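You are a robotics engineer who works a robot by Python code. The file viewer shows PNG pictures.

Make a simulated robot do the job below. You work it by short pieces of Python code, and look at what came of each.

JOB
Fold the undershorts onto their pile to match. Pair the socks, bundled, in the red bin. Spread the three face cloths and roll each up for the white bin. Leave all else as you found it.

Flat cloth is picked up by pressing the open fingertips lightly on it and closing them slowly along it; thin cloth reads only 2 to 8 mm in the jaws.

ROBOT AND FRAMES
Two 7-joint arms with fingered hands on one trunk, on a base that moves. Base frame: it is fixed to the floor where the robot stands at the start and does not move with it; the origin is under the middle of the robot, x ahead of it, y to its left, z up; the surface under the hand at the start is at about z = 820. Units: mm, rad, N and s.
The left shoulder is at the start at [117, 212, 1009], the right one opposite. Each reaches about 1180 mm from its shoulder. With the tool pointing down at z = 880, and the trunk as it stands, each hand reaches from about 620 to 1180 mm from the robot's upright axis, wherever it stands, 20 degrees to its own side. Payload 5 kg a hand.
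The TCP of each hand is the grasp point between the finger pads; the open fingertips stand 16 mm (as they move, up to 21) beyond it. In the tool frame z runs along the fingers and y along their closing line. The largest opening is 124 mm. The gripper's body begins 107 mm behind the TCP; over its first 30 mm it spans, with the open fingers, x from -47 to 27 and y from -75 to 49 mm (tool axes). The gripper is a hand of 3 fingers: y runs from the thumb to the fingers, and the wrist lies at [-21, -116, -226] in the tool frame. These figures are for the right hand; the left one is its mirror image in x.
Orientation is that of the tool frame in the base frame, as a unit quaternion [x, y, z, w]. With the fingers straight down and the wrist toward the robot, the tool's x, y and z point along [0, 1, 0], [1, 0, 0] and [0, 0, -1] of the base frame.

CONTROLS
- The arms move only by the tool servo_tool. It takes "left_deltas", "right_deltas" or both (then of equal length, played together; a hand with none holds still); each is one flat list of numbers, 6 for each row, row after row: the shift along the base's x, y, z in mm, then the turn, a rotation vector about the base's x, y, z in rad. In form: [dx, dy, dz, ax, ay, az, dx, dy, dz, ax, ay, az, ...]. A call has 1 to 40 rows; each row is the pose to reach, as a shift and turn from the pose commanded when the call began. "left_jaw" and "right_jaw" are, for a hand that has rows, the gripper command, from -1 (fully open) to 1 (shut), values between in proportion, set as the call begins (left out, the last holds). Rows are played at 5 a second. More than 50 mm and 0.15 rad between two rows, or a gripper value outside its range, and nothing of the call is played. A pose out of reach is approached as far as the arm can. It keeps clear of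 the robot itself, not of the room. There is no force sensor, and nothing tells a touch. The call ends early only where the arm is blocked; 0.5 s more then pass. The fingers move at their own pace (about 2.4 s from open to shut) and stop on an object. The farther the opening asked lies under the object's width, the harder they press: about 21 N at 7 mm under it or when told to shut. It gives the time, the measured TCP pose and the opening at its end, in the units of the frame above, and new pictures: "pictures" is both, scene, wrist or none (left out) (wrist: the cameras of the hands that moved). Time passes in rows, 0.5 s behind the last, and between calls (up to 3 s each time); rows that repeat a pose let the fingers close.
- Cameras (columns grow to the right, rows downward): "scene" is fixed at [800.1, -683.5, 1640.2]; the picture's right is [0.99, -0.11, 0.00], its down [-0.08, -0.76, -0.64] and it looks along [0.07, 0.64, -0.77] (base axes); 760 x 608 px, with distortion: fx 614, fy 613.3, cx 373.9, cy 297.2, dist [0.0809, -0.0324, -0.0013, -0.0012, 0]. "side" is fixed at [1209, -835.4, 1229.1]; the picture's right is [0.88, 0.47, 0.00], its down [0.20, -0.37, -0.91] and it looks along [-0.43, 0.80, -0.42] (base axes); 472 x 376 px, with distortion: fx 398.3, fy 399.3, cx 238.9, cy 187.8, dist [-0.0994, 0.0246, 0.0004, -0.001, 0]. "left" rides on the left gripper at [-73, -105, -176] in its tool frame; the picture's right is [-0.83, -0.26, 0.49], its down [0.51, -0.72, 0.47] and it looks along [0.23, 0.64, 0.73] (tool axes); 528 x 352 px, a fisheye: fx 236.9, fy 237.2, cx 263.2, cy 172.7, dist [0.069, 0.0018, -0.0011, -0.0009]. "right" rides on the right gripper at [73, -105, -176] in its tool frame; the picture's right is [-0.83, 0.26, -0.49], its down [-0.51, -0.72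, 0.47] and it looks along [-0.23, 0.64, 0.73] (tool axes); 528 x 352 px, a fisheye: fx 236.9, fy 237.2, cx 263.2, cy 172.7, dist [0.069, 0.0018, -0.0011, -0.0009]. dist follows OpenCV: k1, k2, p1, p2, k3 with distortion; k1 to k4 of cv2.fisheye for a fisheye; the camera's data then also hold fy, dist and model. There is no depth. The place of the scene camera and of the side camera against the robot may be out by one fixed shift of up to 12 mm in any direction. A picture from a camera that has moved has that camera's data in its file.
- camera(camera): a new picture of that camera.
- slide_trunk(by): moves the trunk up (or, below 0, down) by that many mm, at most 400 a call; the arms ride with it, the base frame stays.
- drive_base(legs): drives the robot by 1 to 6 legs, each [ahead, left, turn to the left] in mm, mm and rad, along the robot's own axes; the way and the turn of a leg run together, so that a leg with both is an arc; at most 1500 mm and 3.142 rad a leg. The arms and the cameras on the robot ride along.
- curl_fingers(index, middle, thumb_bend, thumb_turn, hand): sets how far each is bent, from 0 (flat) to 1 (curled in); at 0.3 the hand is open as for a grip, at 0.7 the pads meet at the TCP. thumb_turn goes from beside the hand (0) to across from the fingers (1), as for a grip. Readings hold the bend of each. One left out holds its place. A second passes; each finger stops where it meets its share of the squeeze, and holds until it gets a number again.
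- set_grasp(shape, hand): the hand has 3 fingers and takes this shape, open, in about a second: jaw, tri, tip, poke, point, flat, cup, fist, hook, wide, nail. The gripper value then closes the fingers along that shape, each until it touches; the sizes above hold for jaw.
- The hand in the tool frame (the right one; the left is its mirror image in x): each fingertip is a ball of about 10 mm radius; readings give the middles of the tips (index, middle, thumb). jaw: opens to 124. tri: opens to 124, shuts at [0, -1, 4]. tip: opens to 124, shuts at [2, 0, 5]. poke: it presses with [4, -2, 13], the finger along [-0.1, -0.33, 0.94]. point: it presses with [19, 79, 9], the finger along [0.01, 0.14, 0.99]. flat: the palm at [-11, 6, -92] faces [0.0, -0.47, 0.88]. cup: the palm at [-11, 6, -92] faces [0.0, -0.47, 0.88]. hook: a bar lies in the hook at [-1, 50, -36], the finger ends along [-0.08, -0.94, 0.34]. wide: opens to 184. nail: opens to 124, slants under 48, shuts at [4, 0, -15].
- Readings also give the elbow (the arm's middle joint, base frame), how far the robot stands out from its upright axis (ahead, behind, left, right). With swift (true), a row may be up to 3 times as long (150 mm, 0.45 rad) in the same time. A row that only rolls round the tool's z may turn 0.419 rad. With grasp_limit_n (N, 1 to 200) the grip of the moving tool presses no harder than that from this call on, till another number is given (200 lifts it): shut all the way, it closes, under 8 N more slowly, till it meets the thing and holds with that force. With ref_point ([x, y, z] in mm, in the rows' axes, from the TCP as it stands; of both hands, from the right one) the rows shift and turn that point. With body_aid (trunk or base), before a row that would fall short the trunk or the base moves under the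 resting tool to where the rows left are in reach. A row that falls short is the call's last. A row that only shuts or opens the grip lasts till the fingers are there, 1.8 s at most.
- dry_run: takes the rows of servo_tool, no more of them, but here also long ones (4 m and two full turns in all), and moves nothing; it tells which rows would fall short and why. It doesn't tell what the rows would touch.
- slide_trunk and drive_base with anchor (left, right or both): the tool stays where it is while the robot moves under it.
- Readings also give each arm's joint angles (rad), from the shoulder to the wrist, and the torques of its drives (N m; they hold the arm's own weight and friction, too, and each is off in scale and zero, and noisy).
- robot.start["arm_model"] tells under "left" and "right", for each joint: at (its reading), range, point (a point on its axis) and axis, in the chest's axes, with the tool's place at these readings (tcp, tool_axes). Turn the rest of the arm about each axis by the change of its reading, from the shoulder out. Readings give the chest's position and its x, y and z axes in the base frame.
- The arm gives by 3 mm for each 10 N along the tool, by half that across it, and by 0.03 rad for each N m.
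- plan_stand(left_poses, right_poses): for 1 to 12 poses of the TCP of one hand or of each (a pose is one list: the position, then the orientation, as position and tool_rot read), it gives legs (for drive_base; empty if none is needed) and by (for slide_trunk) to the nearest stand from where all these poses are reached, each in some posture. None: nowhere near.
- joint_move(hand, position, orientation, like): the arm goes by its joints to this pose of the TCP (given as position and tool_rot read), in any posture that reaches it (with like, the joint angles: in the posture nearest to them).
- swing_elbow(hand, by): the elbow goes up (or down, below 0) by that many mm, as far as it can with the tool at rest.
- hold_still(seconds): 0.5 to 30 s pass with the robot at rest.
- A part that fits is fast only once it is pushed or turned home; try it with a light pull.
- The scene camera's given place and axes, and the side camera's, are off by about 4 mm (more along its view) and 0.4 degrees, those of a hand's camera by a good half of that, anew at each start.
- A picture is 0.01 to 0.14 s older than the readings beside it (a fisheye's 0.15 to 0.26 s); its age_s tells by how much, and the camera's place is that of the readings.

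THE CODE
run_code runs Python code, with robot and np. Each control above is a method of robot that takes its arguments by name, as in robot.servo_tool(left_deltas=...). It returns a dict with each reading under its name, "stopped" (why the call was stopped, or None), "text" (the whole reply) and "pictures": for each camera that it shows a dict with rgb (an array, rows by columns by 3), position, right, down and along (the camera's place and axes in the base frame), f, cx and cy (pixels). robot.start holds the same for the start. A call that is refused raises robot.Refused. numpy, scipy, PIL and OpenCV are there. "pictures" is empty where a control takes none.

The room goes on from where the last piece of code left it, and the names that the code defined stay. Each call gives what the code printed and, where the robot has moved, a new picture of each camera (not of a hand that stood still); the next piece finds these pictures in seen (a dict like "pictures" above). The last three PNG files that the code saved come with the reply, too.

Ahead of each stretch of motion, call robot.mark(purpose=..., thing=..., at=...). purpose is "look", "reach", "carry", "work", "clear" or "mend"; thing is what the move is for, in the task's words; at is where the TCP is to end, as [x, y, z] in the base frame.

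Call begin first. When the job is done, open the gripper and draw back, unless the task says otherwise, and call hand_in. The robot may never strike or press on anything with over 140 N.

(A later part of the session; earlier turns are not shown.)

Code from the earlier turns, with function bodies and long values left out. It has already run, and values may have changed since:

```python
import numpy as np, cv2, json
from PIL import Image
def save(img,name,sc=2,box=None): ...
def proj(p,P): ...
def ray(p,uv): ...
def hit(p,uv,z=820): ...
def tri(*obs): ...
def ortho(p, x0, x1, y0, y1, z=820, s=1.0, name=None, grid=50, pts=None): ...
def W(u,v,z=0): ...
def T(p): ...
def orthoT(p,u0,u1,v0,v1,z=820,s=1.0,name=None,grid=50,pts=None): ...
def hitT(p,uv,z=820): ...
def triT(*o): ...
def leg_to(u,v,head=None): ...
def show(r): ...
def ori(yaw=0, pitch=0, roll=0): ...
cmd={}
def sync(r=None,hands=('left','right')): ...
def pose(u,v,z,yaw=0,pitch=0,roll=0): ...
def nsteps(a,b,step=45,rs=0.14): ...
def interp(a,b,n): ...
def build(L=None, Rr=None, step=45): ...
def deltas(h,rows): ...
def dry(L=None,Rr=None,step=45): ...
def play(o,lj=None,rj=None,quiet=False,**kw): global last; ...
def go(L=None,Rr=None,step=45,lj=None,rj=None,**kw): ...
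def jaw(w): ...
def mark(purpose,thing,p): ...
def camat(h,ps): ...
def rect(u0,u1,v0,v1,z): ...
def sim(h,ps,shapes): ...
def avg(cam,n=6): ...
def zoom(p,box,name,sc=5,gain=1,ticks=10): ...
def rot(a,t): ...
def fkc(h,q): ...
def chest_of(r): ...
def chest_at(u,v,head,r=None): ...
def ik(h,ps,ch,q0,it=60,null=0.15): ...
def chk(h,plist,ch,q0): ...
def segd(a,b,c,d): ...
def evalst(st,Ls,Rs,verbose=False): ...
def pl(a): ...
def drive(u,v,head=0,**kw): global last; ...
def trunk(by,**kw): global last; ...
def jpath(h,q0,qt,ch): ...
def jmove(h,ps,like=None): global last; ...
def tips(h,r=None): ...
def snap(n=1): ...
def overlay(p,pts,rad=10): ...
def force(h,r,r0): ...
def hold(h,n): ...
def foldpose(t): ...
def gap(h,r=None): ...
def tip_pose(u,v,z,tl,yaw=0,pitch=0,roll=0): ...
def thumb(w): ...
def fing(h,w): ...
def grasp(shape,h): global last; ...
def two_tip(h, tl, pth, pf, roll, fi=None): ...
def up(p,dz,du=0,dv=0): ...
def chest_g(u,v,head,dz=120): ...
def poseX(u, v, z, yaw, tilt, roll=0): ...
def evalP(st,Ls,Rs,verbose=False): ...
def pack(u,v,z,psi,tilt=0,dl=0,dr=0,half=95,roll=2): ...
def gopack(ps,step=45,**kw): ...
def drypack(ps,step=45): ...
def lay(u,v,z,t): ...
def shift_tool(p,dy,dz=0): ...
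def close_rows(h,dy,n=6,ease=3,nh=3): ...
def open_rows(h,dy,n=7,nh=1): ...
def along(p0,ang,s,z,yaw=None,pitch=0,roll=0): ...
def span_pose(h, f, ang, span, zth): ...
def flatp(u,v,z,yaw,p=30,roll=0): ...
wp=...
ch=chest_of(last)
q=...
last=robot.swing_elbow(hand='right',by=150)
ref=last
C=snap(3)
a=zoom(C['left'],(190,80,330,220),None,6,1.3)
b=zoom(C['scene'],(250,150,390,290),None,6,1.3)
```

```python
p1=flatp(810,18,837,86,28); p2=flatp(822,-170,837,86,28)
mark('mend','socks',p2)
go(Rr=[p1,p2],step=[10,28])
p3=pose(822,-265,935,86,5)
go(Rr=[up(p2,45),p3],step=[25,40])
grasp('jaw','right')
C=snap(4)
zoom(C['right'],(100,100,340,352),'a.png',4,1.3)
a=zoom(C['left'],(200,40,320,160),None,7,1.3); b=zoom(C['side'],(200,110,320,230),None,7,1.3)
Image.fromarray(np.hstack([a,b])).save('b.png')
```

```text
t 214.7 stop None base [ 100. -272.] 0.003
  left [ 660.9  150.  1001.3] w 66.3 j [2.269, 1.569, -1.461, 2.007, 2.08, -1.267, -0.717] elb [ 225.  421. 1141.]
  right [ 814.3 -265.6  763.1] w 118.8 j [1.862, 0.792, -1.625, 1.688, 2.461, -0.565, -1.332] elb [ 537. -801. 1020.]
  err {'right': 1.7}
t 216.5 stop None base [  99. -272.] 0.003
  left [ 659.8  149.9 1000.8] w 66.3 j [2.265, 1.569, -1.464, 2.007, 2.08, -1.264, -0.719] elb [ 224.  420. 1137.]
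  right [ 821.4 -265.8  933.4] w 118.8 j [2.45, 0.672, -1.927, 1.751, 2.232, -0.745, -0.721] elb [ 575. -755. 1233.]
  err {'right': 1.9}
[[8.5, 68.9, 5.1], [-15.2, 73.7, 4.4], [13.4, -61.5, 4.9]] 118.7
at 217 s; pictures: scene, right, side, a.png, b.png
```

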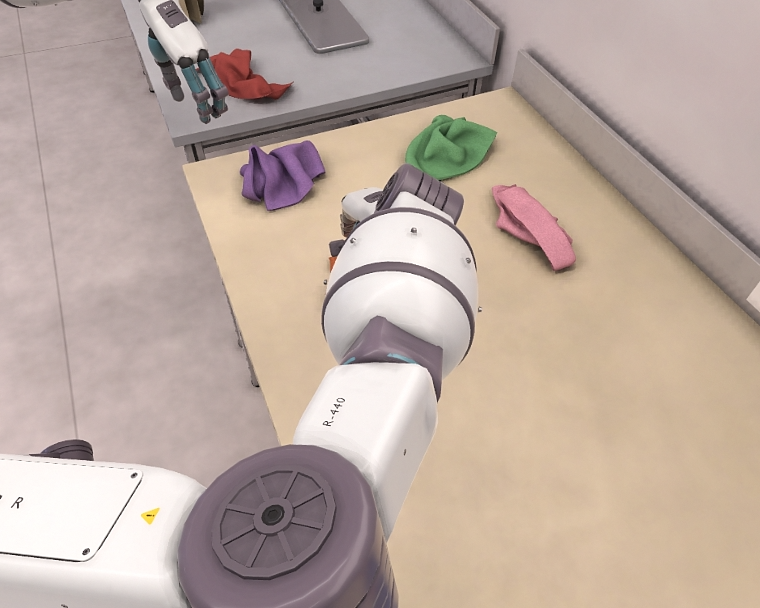

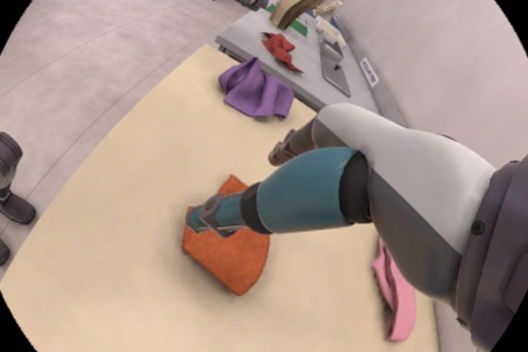

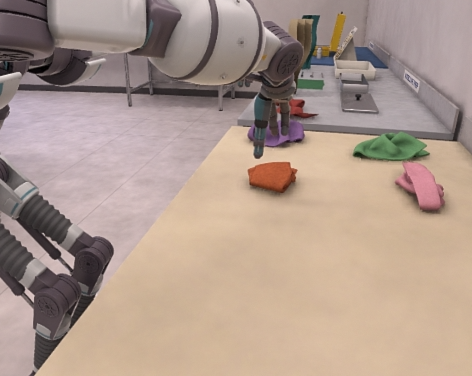

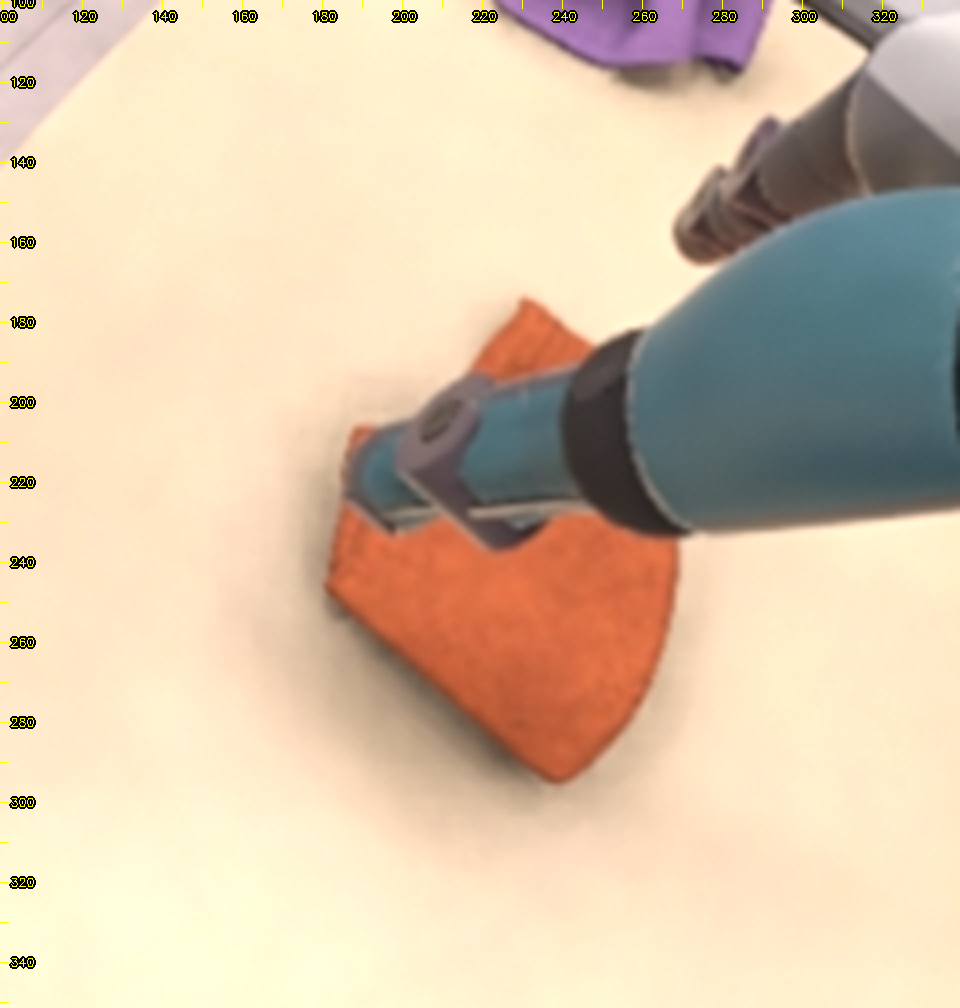

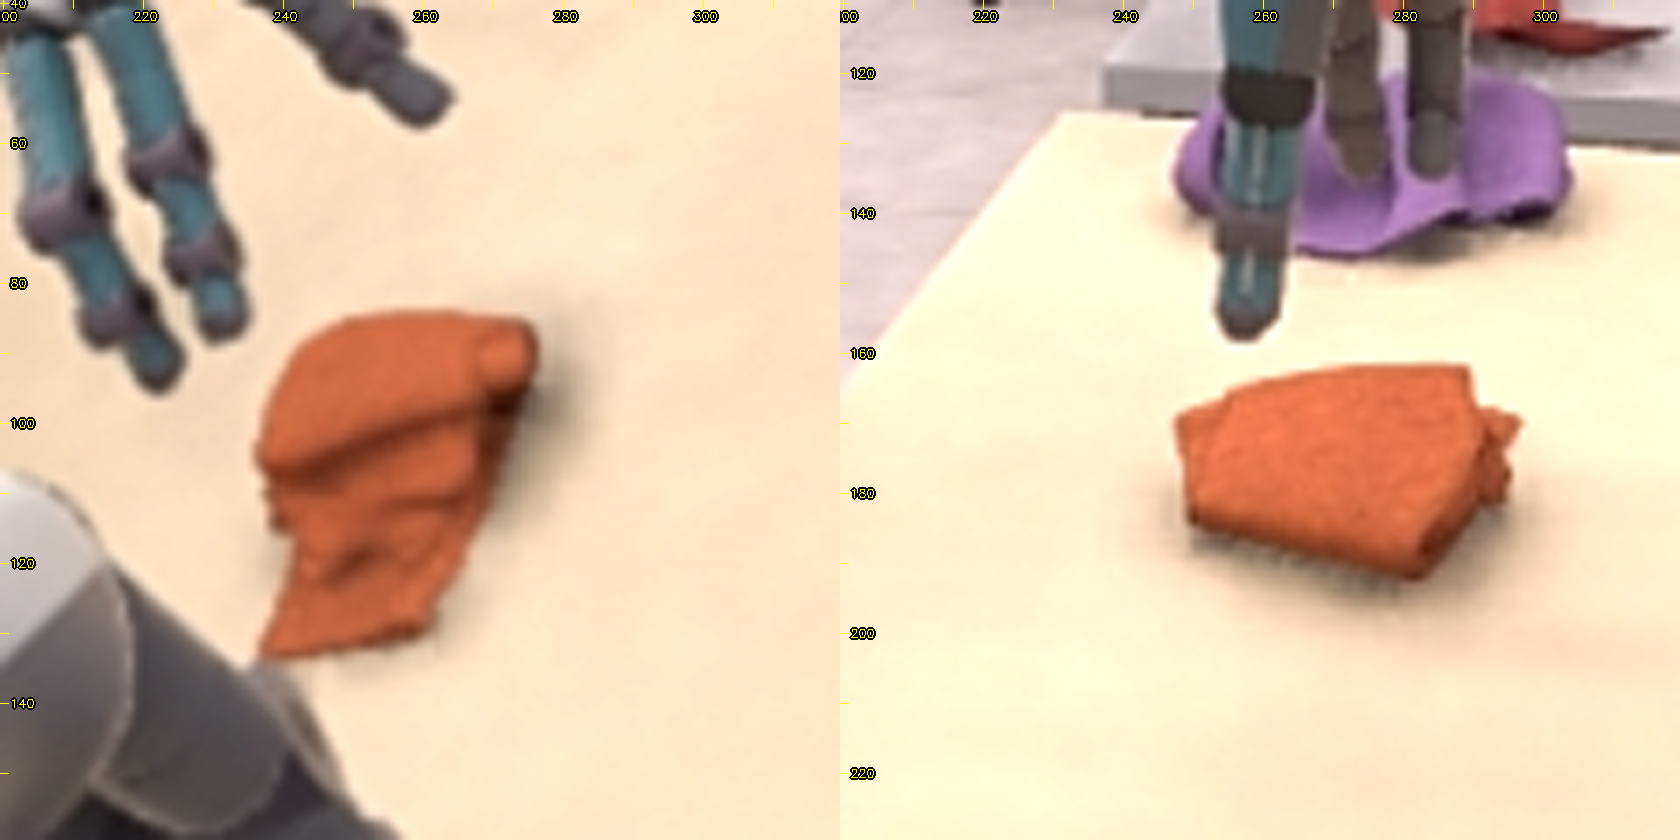

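```python
print('back near',triT((C['right'],(181,246)),(C['side'],(249,184))))
print('back far',triT((C['right'],(239,295)),(C['side'],(282,192))))
print('flap near',triT((C['right'],(188,206)),(C['side'],(247,169))), triT((C['left'],(273,93)),(C['side'],(247,169))))
print('flap far',triT((C['left'],(238,104)),(C['side'],(289,162))))
print('cuff near',hitT(C['right'],(231,174),824),hitT(C['left'],(261,129),824))
print('cuff far',hitT(C['side'],(296.5,170),824),hitT(C['left'],(237,133),824))
print('toe',hitT(C['left'],(255,116),830),hitT(C['left'],(256,110),835))
orthoT(C['left'],720,920,-380,-100,830,4,'a.png',20)
```

```text
back near (array([ 770.3, -278.6,  829.5]), [2.3, 2.3])
back far (array([ 854. , -310.8,  832.1]), [2.8, 2.8])
flap near (array([ 757.7, -238. ,  851.3]), [2.5, 2.5]) (array([ 758.9, -226. ,  847.6]), [5.9, 5.9])
flap far (array([ 855.4, -208.2,  865.1]), [1.5, 1.5])
cuff near [ 803.4 -136.6  824. ] [ 801.1 -140.6  824. ]
cuff far [ 874.  -154.5  824. ] [ 872.6 -150.3  824. ]
toe [ 820.8 -184.3  830. ] [ 817.2 -199.2  835. ]
at 217 s; pictures: a.png
```

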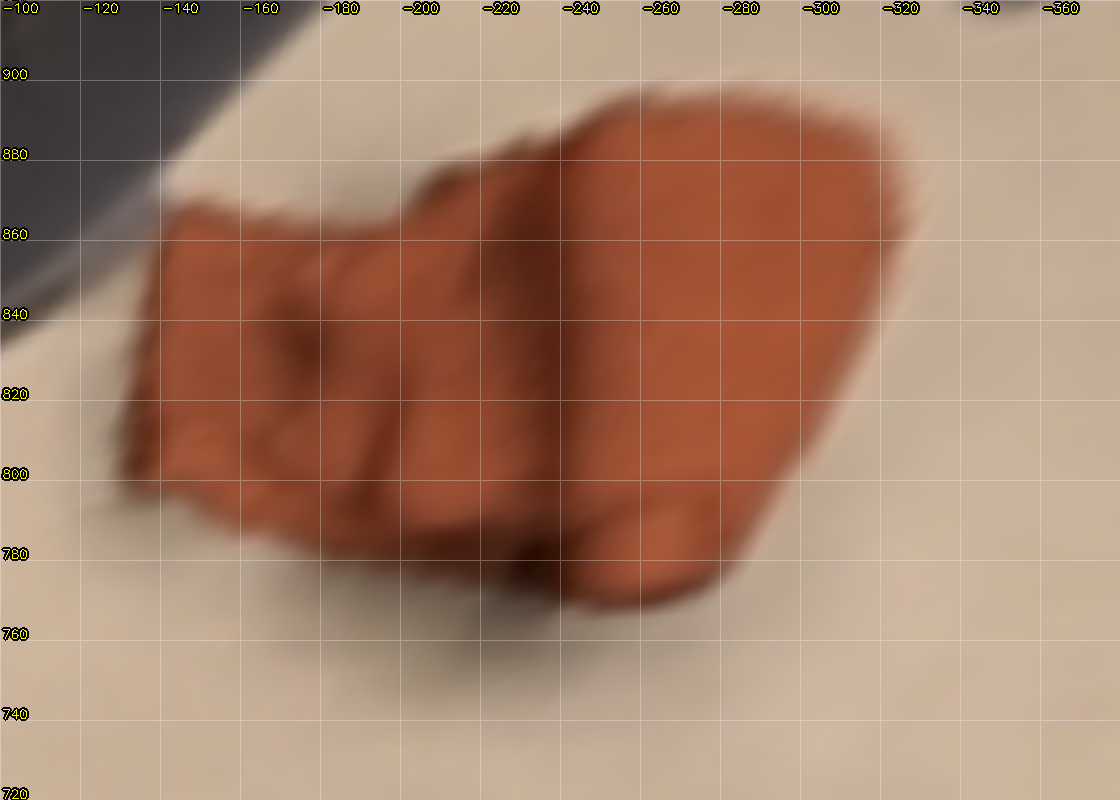

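```python
g=span_pose('right',(817,-227,843),80,96,832.5)
mark('reach','socks',g)
go(Rr=[up(g,45),up(g,14),g],step=[20,12,7],rj=jaw(74),grasp_limit_n=14)
print(T(tips('right')).round(0) if False else np.array([T(x) for x in tips('right')]).round(0),gap('right'))
C=snap(2)
a=zoom(C['left'],(200,40,320,160),None,7,1.3); b=zoom(C['side'],(200,110,320,230),None,7,1.3)
Image.fromarray(np.hstack([a,b])).save('b.png')
```

```text
t 219.6 stop None base [  99. -272.] 0.003
  left [660.7 150.1 999.4] w 66.3 j [2.265, 1.569, -1.464, 2.007, 2.08, -1.264, -0.719] elb [ 224.  420. 1137.]
  right [ 804.6 -274.5  844.7] w 74.7 j [2.384, 0.71, -2.032, 1.838, 2.101, -0.518, -0.627] elb [ 571. -770. 1202.]
  err {'right': 2.6}
[[ 804. -226.  846.]
 [ 829. -231.  846.]
 [ 796. -320.  835.]] [94.4 95.8]
at 220 s; pictures: scene, right, side, b.png
```

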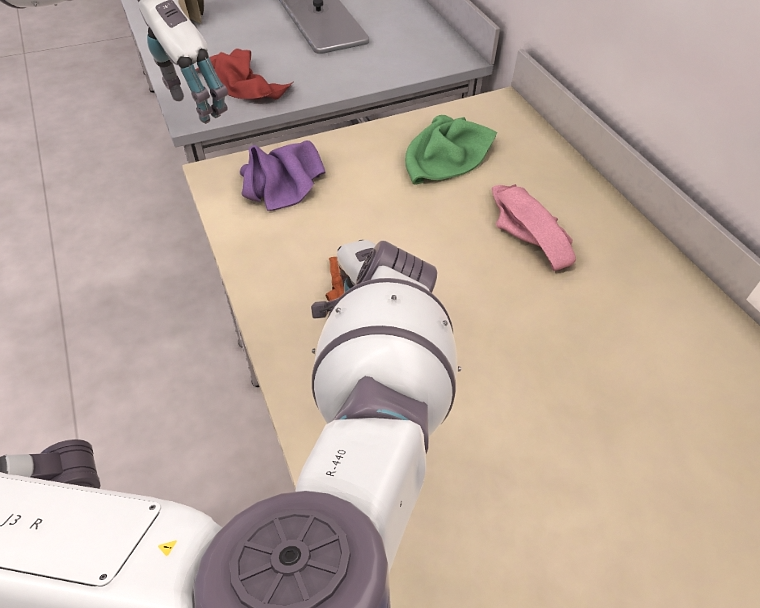

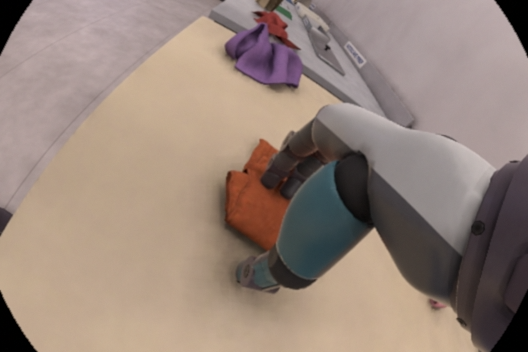

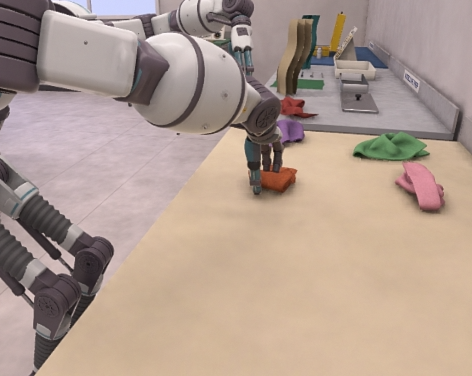

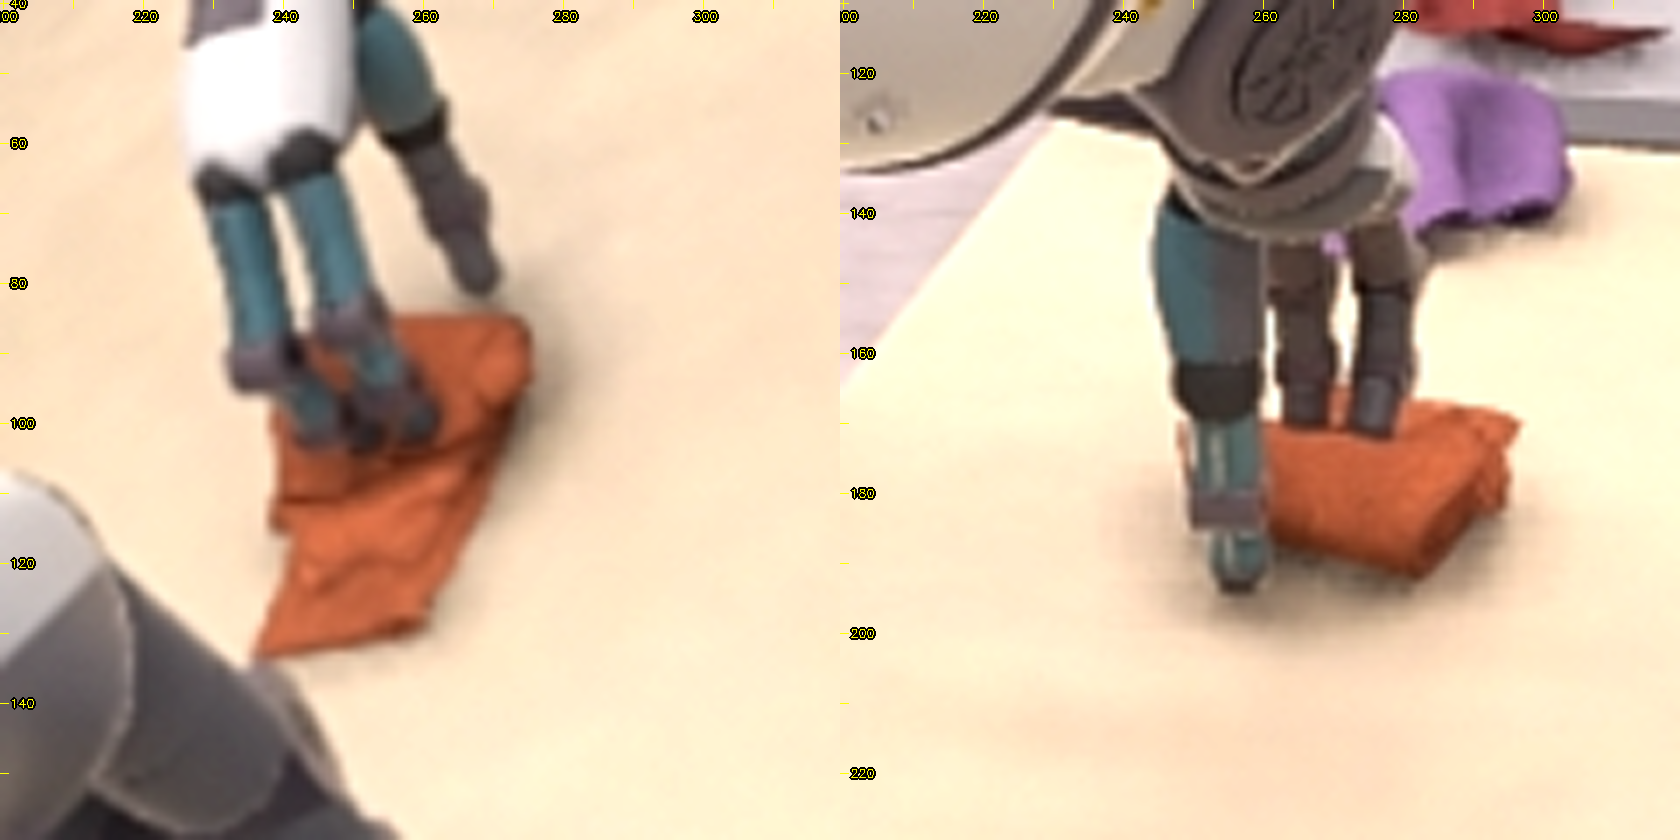

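```python
mark('work','socks',shift_tool(cmd['right'],30))
p=cmd['right']; rows=[shift_tool(p,30*(i+1)/7,-1.0) for i in range(7)]+[shift_tool(p,30,0)]*2
play({'right':rows},rj=1)
print(np.array([T(x) for x in tips('right')]).round(0),gap('right'))
C=snap(2)
a=zoom(C['left'],(200,40,320,160),None,7,1.3); b=zoom(C['side'],(200,110,320,230),None,7,1.3)
Image.fromarray(np.hstack([a,b])).save('b.png')
zoom(C['right'],(180,100,380,300),'a.png',4,1.3)
```

```text
t 222.1 stop None base [  99. -272.] 0.003
  left [ 659.4  149.1 1001.6] w 66.3 j [2.269, 1.569, -1.463, 2.007, 2.08, -1.265, -0.717] elb [ 226.  418. 1140.]
  right [ 810.1 -244.6  848.5] w 20.3 j [2.395, 0.648, -2.035, 1.815, 2.091, -0.496, -0.579] elb [ 589. -746. 1208.]
  err {'right': 6.3}
[[ 806. -224.  845.]
 [ 830. -227.  847.]
 [ 806. -268.  841.]] [43.8 47.2]
at 223 s; pictures: scene, right, side, b.png, a.png
```

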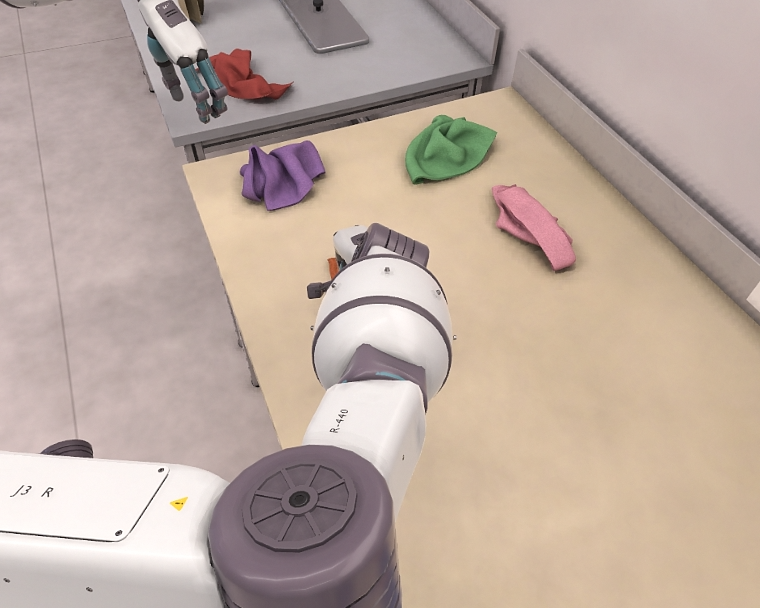

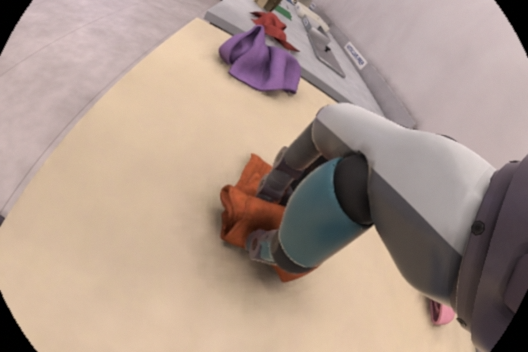

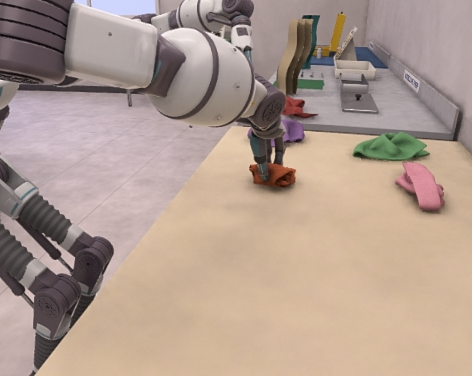

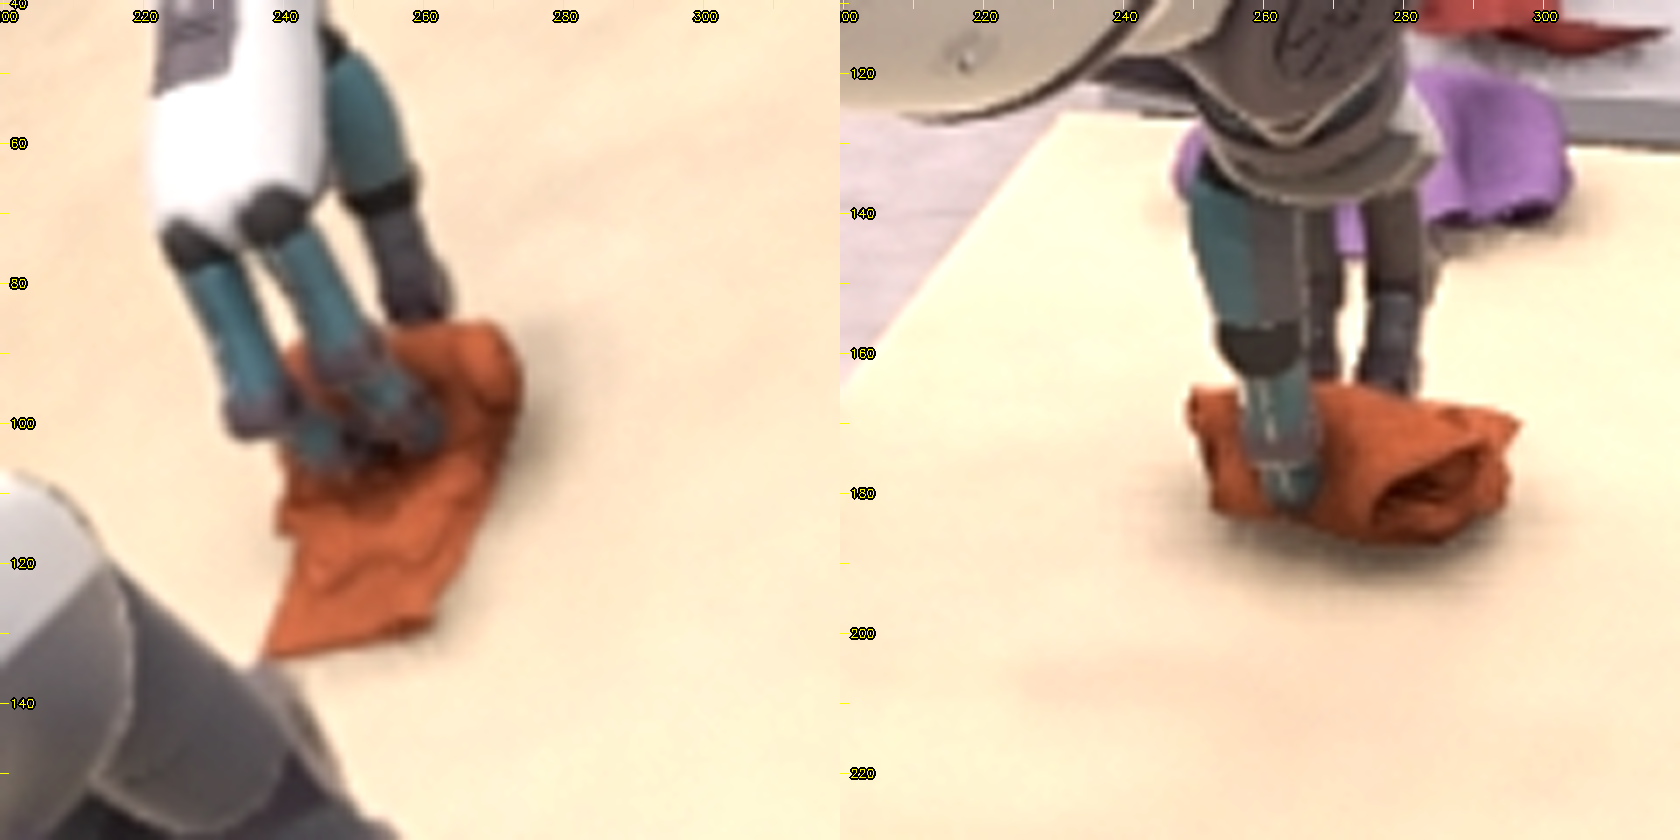

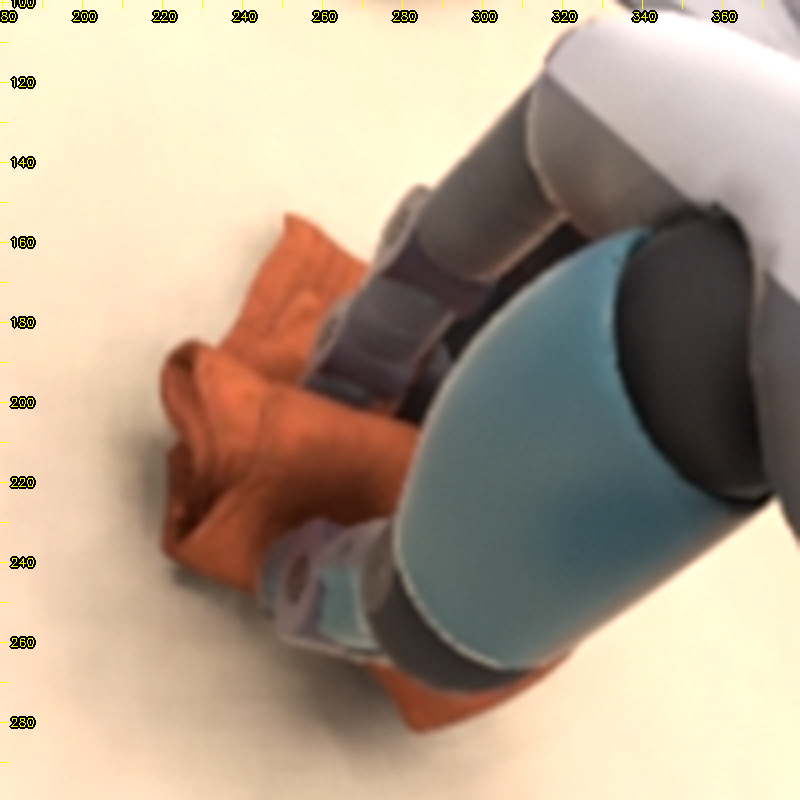

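```python
p0=(810,-245)
wp=[along(p0,80,4,853,pitch=-5),along(p0,80,14,863,pitch=-32),along(p0,80,28,866,pitch=-56),along(p0,80,40,866,pitch=-72)]
r=dry(Rr=wp,step=20)
mark('work','socks',wp[-1])
go(Rr=wp,step=20)
print(np.array([T(x) for x in tips('right')]).round(0),gap('right'))
C=snap(2)
a=zoom(C['scene'],(280,190,420,330),None,6,1.3); b=zoom(C['side'],(200,100,340,240),None,6,1.3)
Image.fromarray(np.hstack([a,b])).save('b.png')
zoom(C['right'],(180,100,380,300),'a.png',4,1.3)
```

```text
every row is in reach
right fingertips at the last pose, as now bent (base frame): [[834.0, 33.0, 851.0], [857.0, 39.0, 847.0], [843.0, 26.0, 881.0]]
t 226.4 stop None base [ 100. -272.] 0.003
  left [ 659.4  151.2 1001.3] w 66.3 j [2.269, 1.569, -1.463, 2.007, 2.08, -1.265, -0.717] elb [ 225.  419. 1138.]
  right [ 816.7 -204.2  866.7] w 11.0 j [2.342, -0.112, -2.068, 1.133, 1.819, -1.778, -0.248] elb [ 661. -396. 1196.]
  err {'right': 1.6}
[[ 809. -203.  855.]
 [ 832. -206.  852.]
 [ 817. -213.  883.]] [30.8 35.2]
at 227 s; pictures: scene, right, side, b.png, a.png
```

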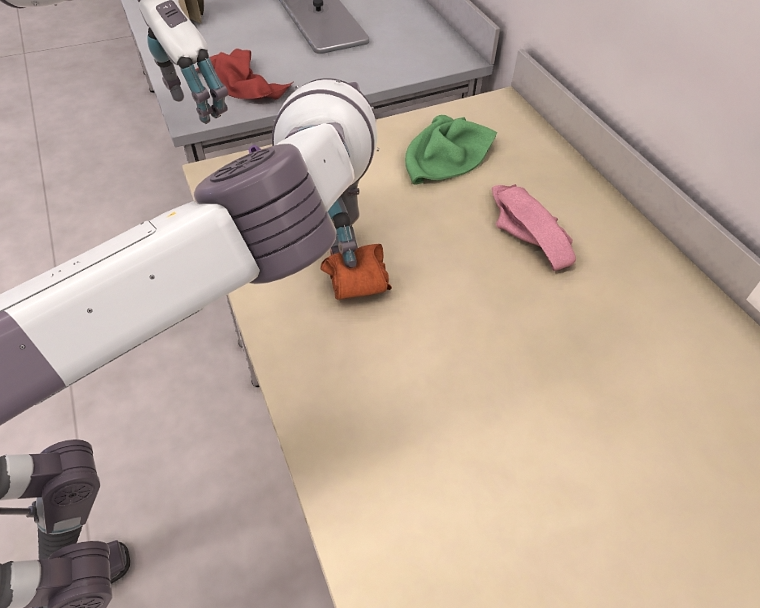

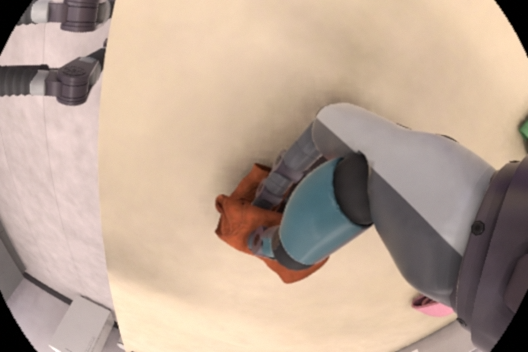

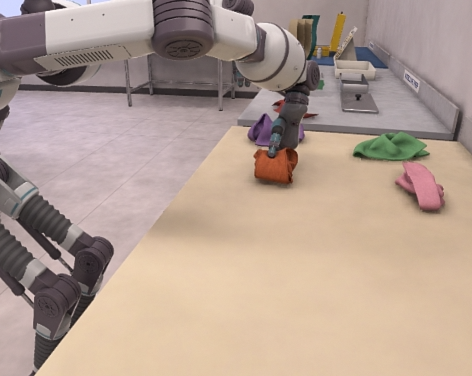

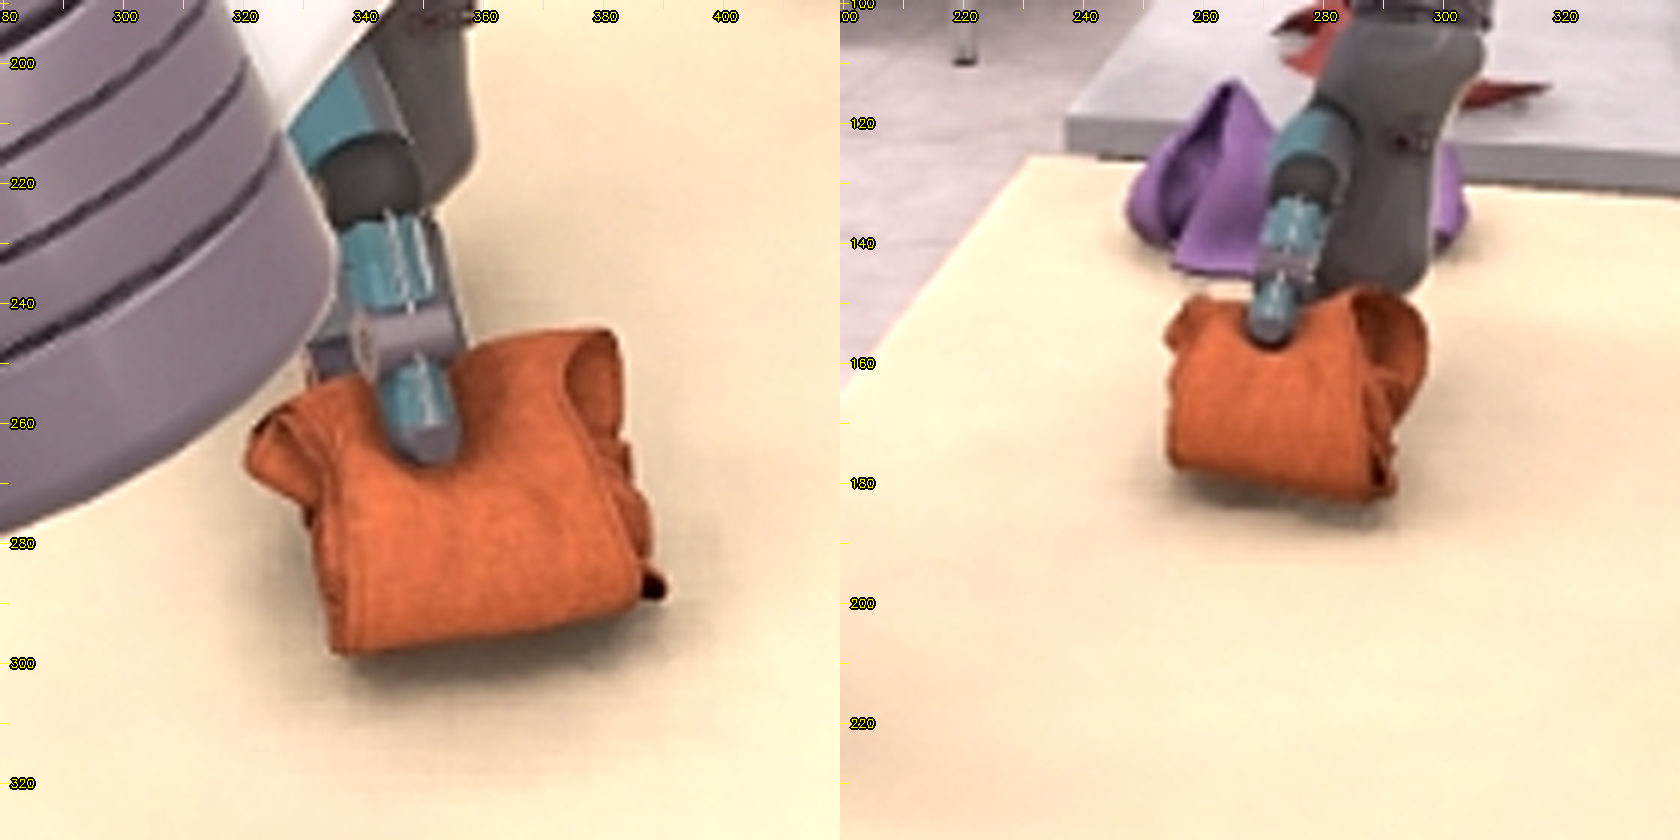

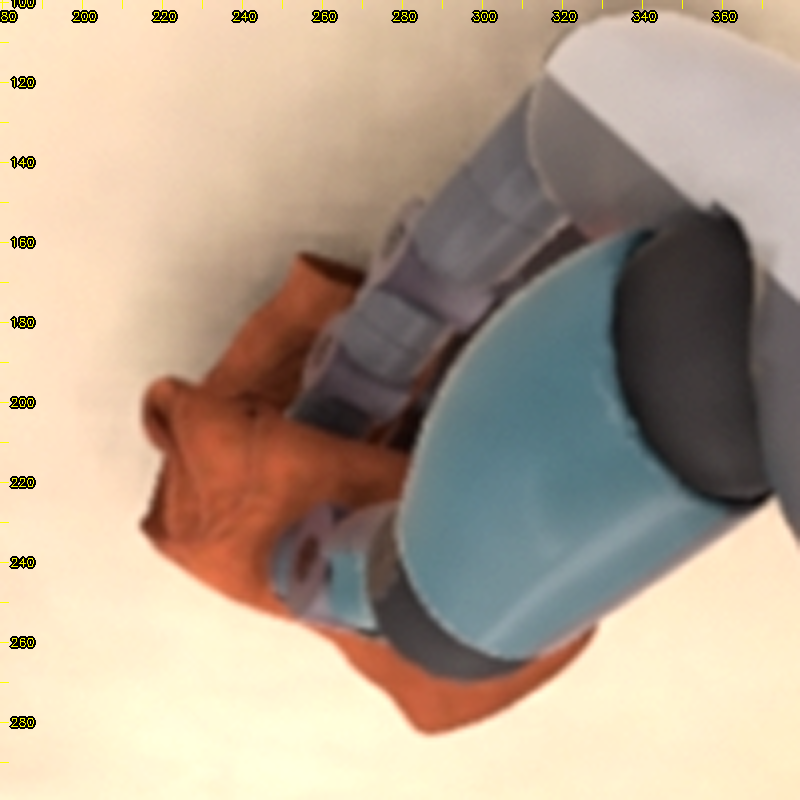

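```python
print('cuff',hitT(C['right'],(255,163),826),'back',triT((C['scene'],(335,298)),(C['side'],(255,177))),triT((C['scene'],(386,290)),(C['side'],(288,183))))
print('front',triT((C['scene'],(380,245)),(C['side'],(292,149))))
print(last['text'][last['text'].find('stands'):][:300] if 'stands' in last['text'] else [k for k in last.keys()])
q0=np.array(last['right_joint angles'])
for st in [(100,-900,0),(180,-900,0),(200,-800,0),(200,-950,0),(220,-900,0)]:
    ch=chest_g(*st); print(st)
    chk('right',[(1080,-1150,980,80,-55,0),(1080,-1160,868,80,-58,0),(1085,-1120,930,80,-50,0)],ch,q0)
```

```text
cuff [ 789.4 -178.   826. ] back (array([ 774.5, -229.4,  826.8]), [0.1, 0.1]) (array([ 861.3, -248.2,  827.4]), [1.7, 1.7])
front (array([ 864.2, -212.5,  903.5]), [2.1, 2.1])
stands out: [822.0, 290.0, 767.0, 284.0]
chest position: [244.5, -210.8, 1140.6]
chest axes: [[0.7947, 0.2388, -0.5581], [-0.2878, 0.9577, 0.0], [0.5345, 0.1607, 0.8298]]
(100, -900, 0)
   right (1080, -1150, 980, 80, -55, 0) e 16.3 [ 2.24  0.09 -1.54  0.35  1.26 -1.77 -1.18] elb [  672. -1118.  1168.] wr [ 1106. -1038.  1205.]
   right (1080, -1160, 868, 80, -58, 0) e 13.4 [ 2.11 -0.05 -1.45  0.07  1.09 -1.63 -1.28] elb [  669. -1053.  1111.] wr [ 1111. -1037.  1087.]
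   right (1085, -1120, 930, 80, -50, 0) e 13.3 [ 2.19 -0.06 -1.38  0.07  1.16 -1.67 -1.29] elb [  668. -1048.  1152.] wr [ 1111. -1028.  1164.]
(180, -900, 0)
   right (1080, -1150, 980, 80, -55, 0) e 0.0 [ 2.34  0.35 -1.79  0.93  1.56 -1.76 -0.86] elb [  729. -1243.  1206.] wr [ 1121. -1037.  1204.]
   right (1080, -1160, 868, 80, -58, 0) e 0.0 [ 2.2   0.35 -1.77  0.93  1.44 -1.69 -0.83] elb [  735. -1242.  1139.] wr [ 1123. -1036.  1086.]
   right (1085, -1120, 930, 80, -50, 0) e 0.0 [ 2.27  0.34 -1.72  0.93  1.55 -1.69 -0.82] elb [  734. -1239.  1173.] wr [ 1123. -1027.  1164.]
(200, -800, 0)
   right (1080, -1150, 980, 80, -55, 0) e 0.0 [ 2.36  0.53 -1.78  1.05  1.53 -1.75 -0.91] elb [  718. -1221.  1205.] wr [ 1121. -1037.  1204.]
   right (1080, -1160, 868, 80, -58, 0) e 0.0 [ 2.2   0.53 -1.76  1.05  1.4  -1.67 -0.88] elb [  725. -1221.  1140.] wr [ 1123. -1036.  1086.]
   right (1085, -1120, 930, 80, -50, 0) e 0.0 [ 2.28  0.52 -1.72  1.06  1.53 -1.68 -0.87] elb [  724. -1219.  1173.] wr [ 1123. -1027.  1164.]
(200, -950, 0)
   right (1080, -1150, 980, 80, -55, 0) e 0.0 [ 2.36  0.32 -1.81  1.01  1.61 -1.76 -0.75] elb [  751. -1280.  1214.] wr [ 1121. -1037.  1204.]
   right (1080, -1160, 868, 80, -58, 0) e 0.0 [ 2.22  0.32 -1.8   1.01  1.49 -1.69 -0.72] elb [  758. -1279.  1147.] wr [ 1123. -1036.  1086.]
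   right (1085, -1120, 930, 80, -50, 0) e 0.0 [ 2.28  0.31 -1.74  1.    1.58 -1.69 -0.72] elb [  757. -1276.  1179.] wr [ 1123. -1027.  1164.]
(220, -900, 0)
   right (1080, -1150, 980, 80, -55, 0) e 0.0 [ 2.38  0.44 -1.81  1.13  1.6  -1.75 -0.74] elb [  753. -1283.  1218.] wr [ 1121. -1037.  1204.]
   right (1080, -1160, 868, 80, -58, 0) e 0.0 [ 2.23  0.44 -1.81  1.13  1.48 -1.69 -0.71] elb [  761. -1282.  1152.] wr [ 1123. -1036.  1086.]
   right (1085, -1120, 930, 80, -50, 0) e 0.0 [ 2.3   0.43 -1.75  1.13  1.58 -1.69 -0.71] elb [  760. -1280.  1183.] wr [ 1123. -1027.  1164.]
at 227 s; pictures: none, as the robot has not moved
```

```python
mark('carry','socks',pose(1088,-1158,868))
go(Rr=[pose(818,-206,905,80,-70),pose(850,-250,985,80,-58)],step=[20,35],quiet=True)
print(gap('right'))
drive(190,-790,0)
print(gap('right'))
C=snap(2)
zoom(C['right'],(0,0,528,352),'a.png',2,1.2)
zoom(C['left'],(0,0,528,352),'b.png',2,1.2)
```

```text
[27.8 33.7]
t 246.5 stop None base [ 192. -781.] -0.009
  left [ 755.2 -365.1 1000.9] w 66.3 j [2.269, 1.569, -1.461, 2.007, 2.08, -1.267, -0.717] elb [ 321.  -92. 1137.]
  right [ 939.9 -767.9  983.5] w 6.1 j [2.433, 0.11, -1.838, 1.248, 1.787, -1.789, -0.319] elb [  746. -1014.  1248.]
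[27.8 33.7]
at 247 s; pictures: scene, right, left, side, a.png, b.png
```

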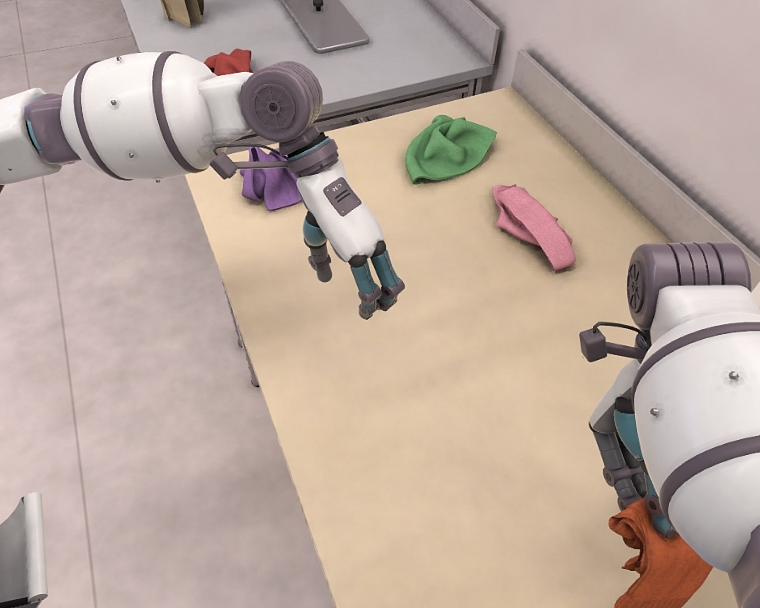

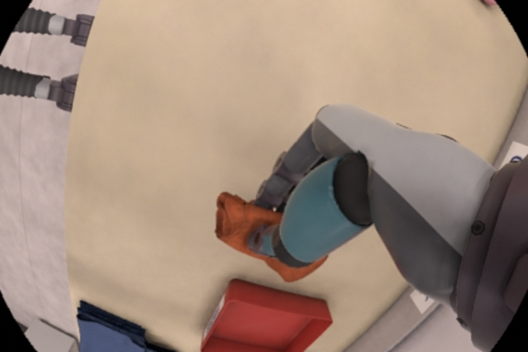

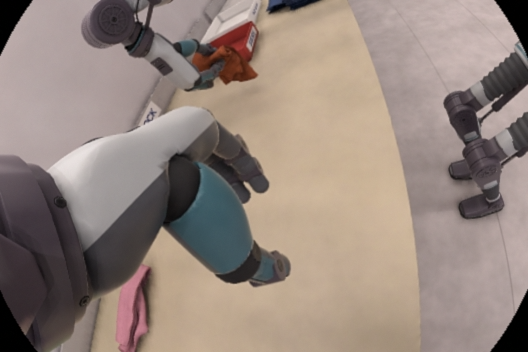

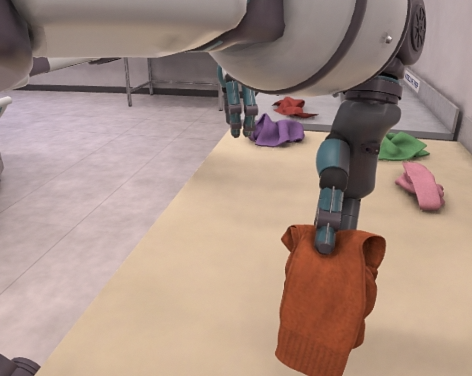

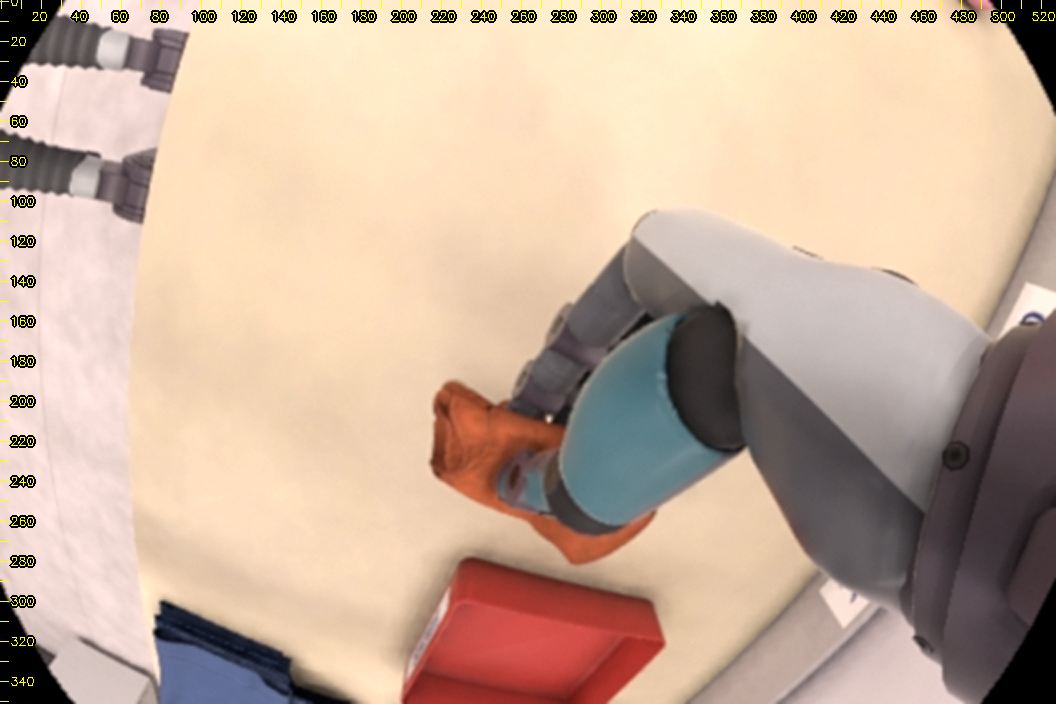

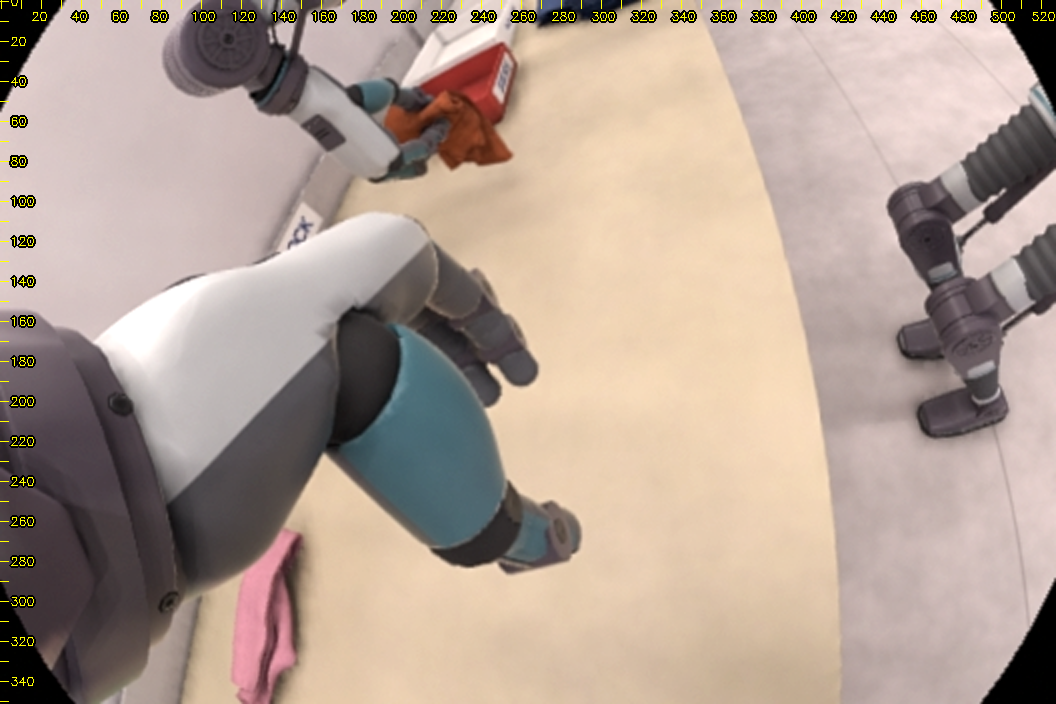

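```python
C=snap(4)
zoom(C['side'],(260,200,400,376),'a.png',5,1.4)
zoom(C['left'],(180,25,270,100),'b.png',10,1.4)
zoom(C['scene'],(590,470,730,608),'c.png',6,1.4)
print('bin',[hitT(C['right'],x,878) for x in [(231,279),(324,300),(330,321)]])
```

```text
bin [array([ 965.8, -959.9,  878. ]), array([1150.2, -956.6,  878. ]), array([ 1203.4, -1016.5,   878. ])]
at 248 s; pictures: a.png, b.png, c.png
```

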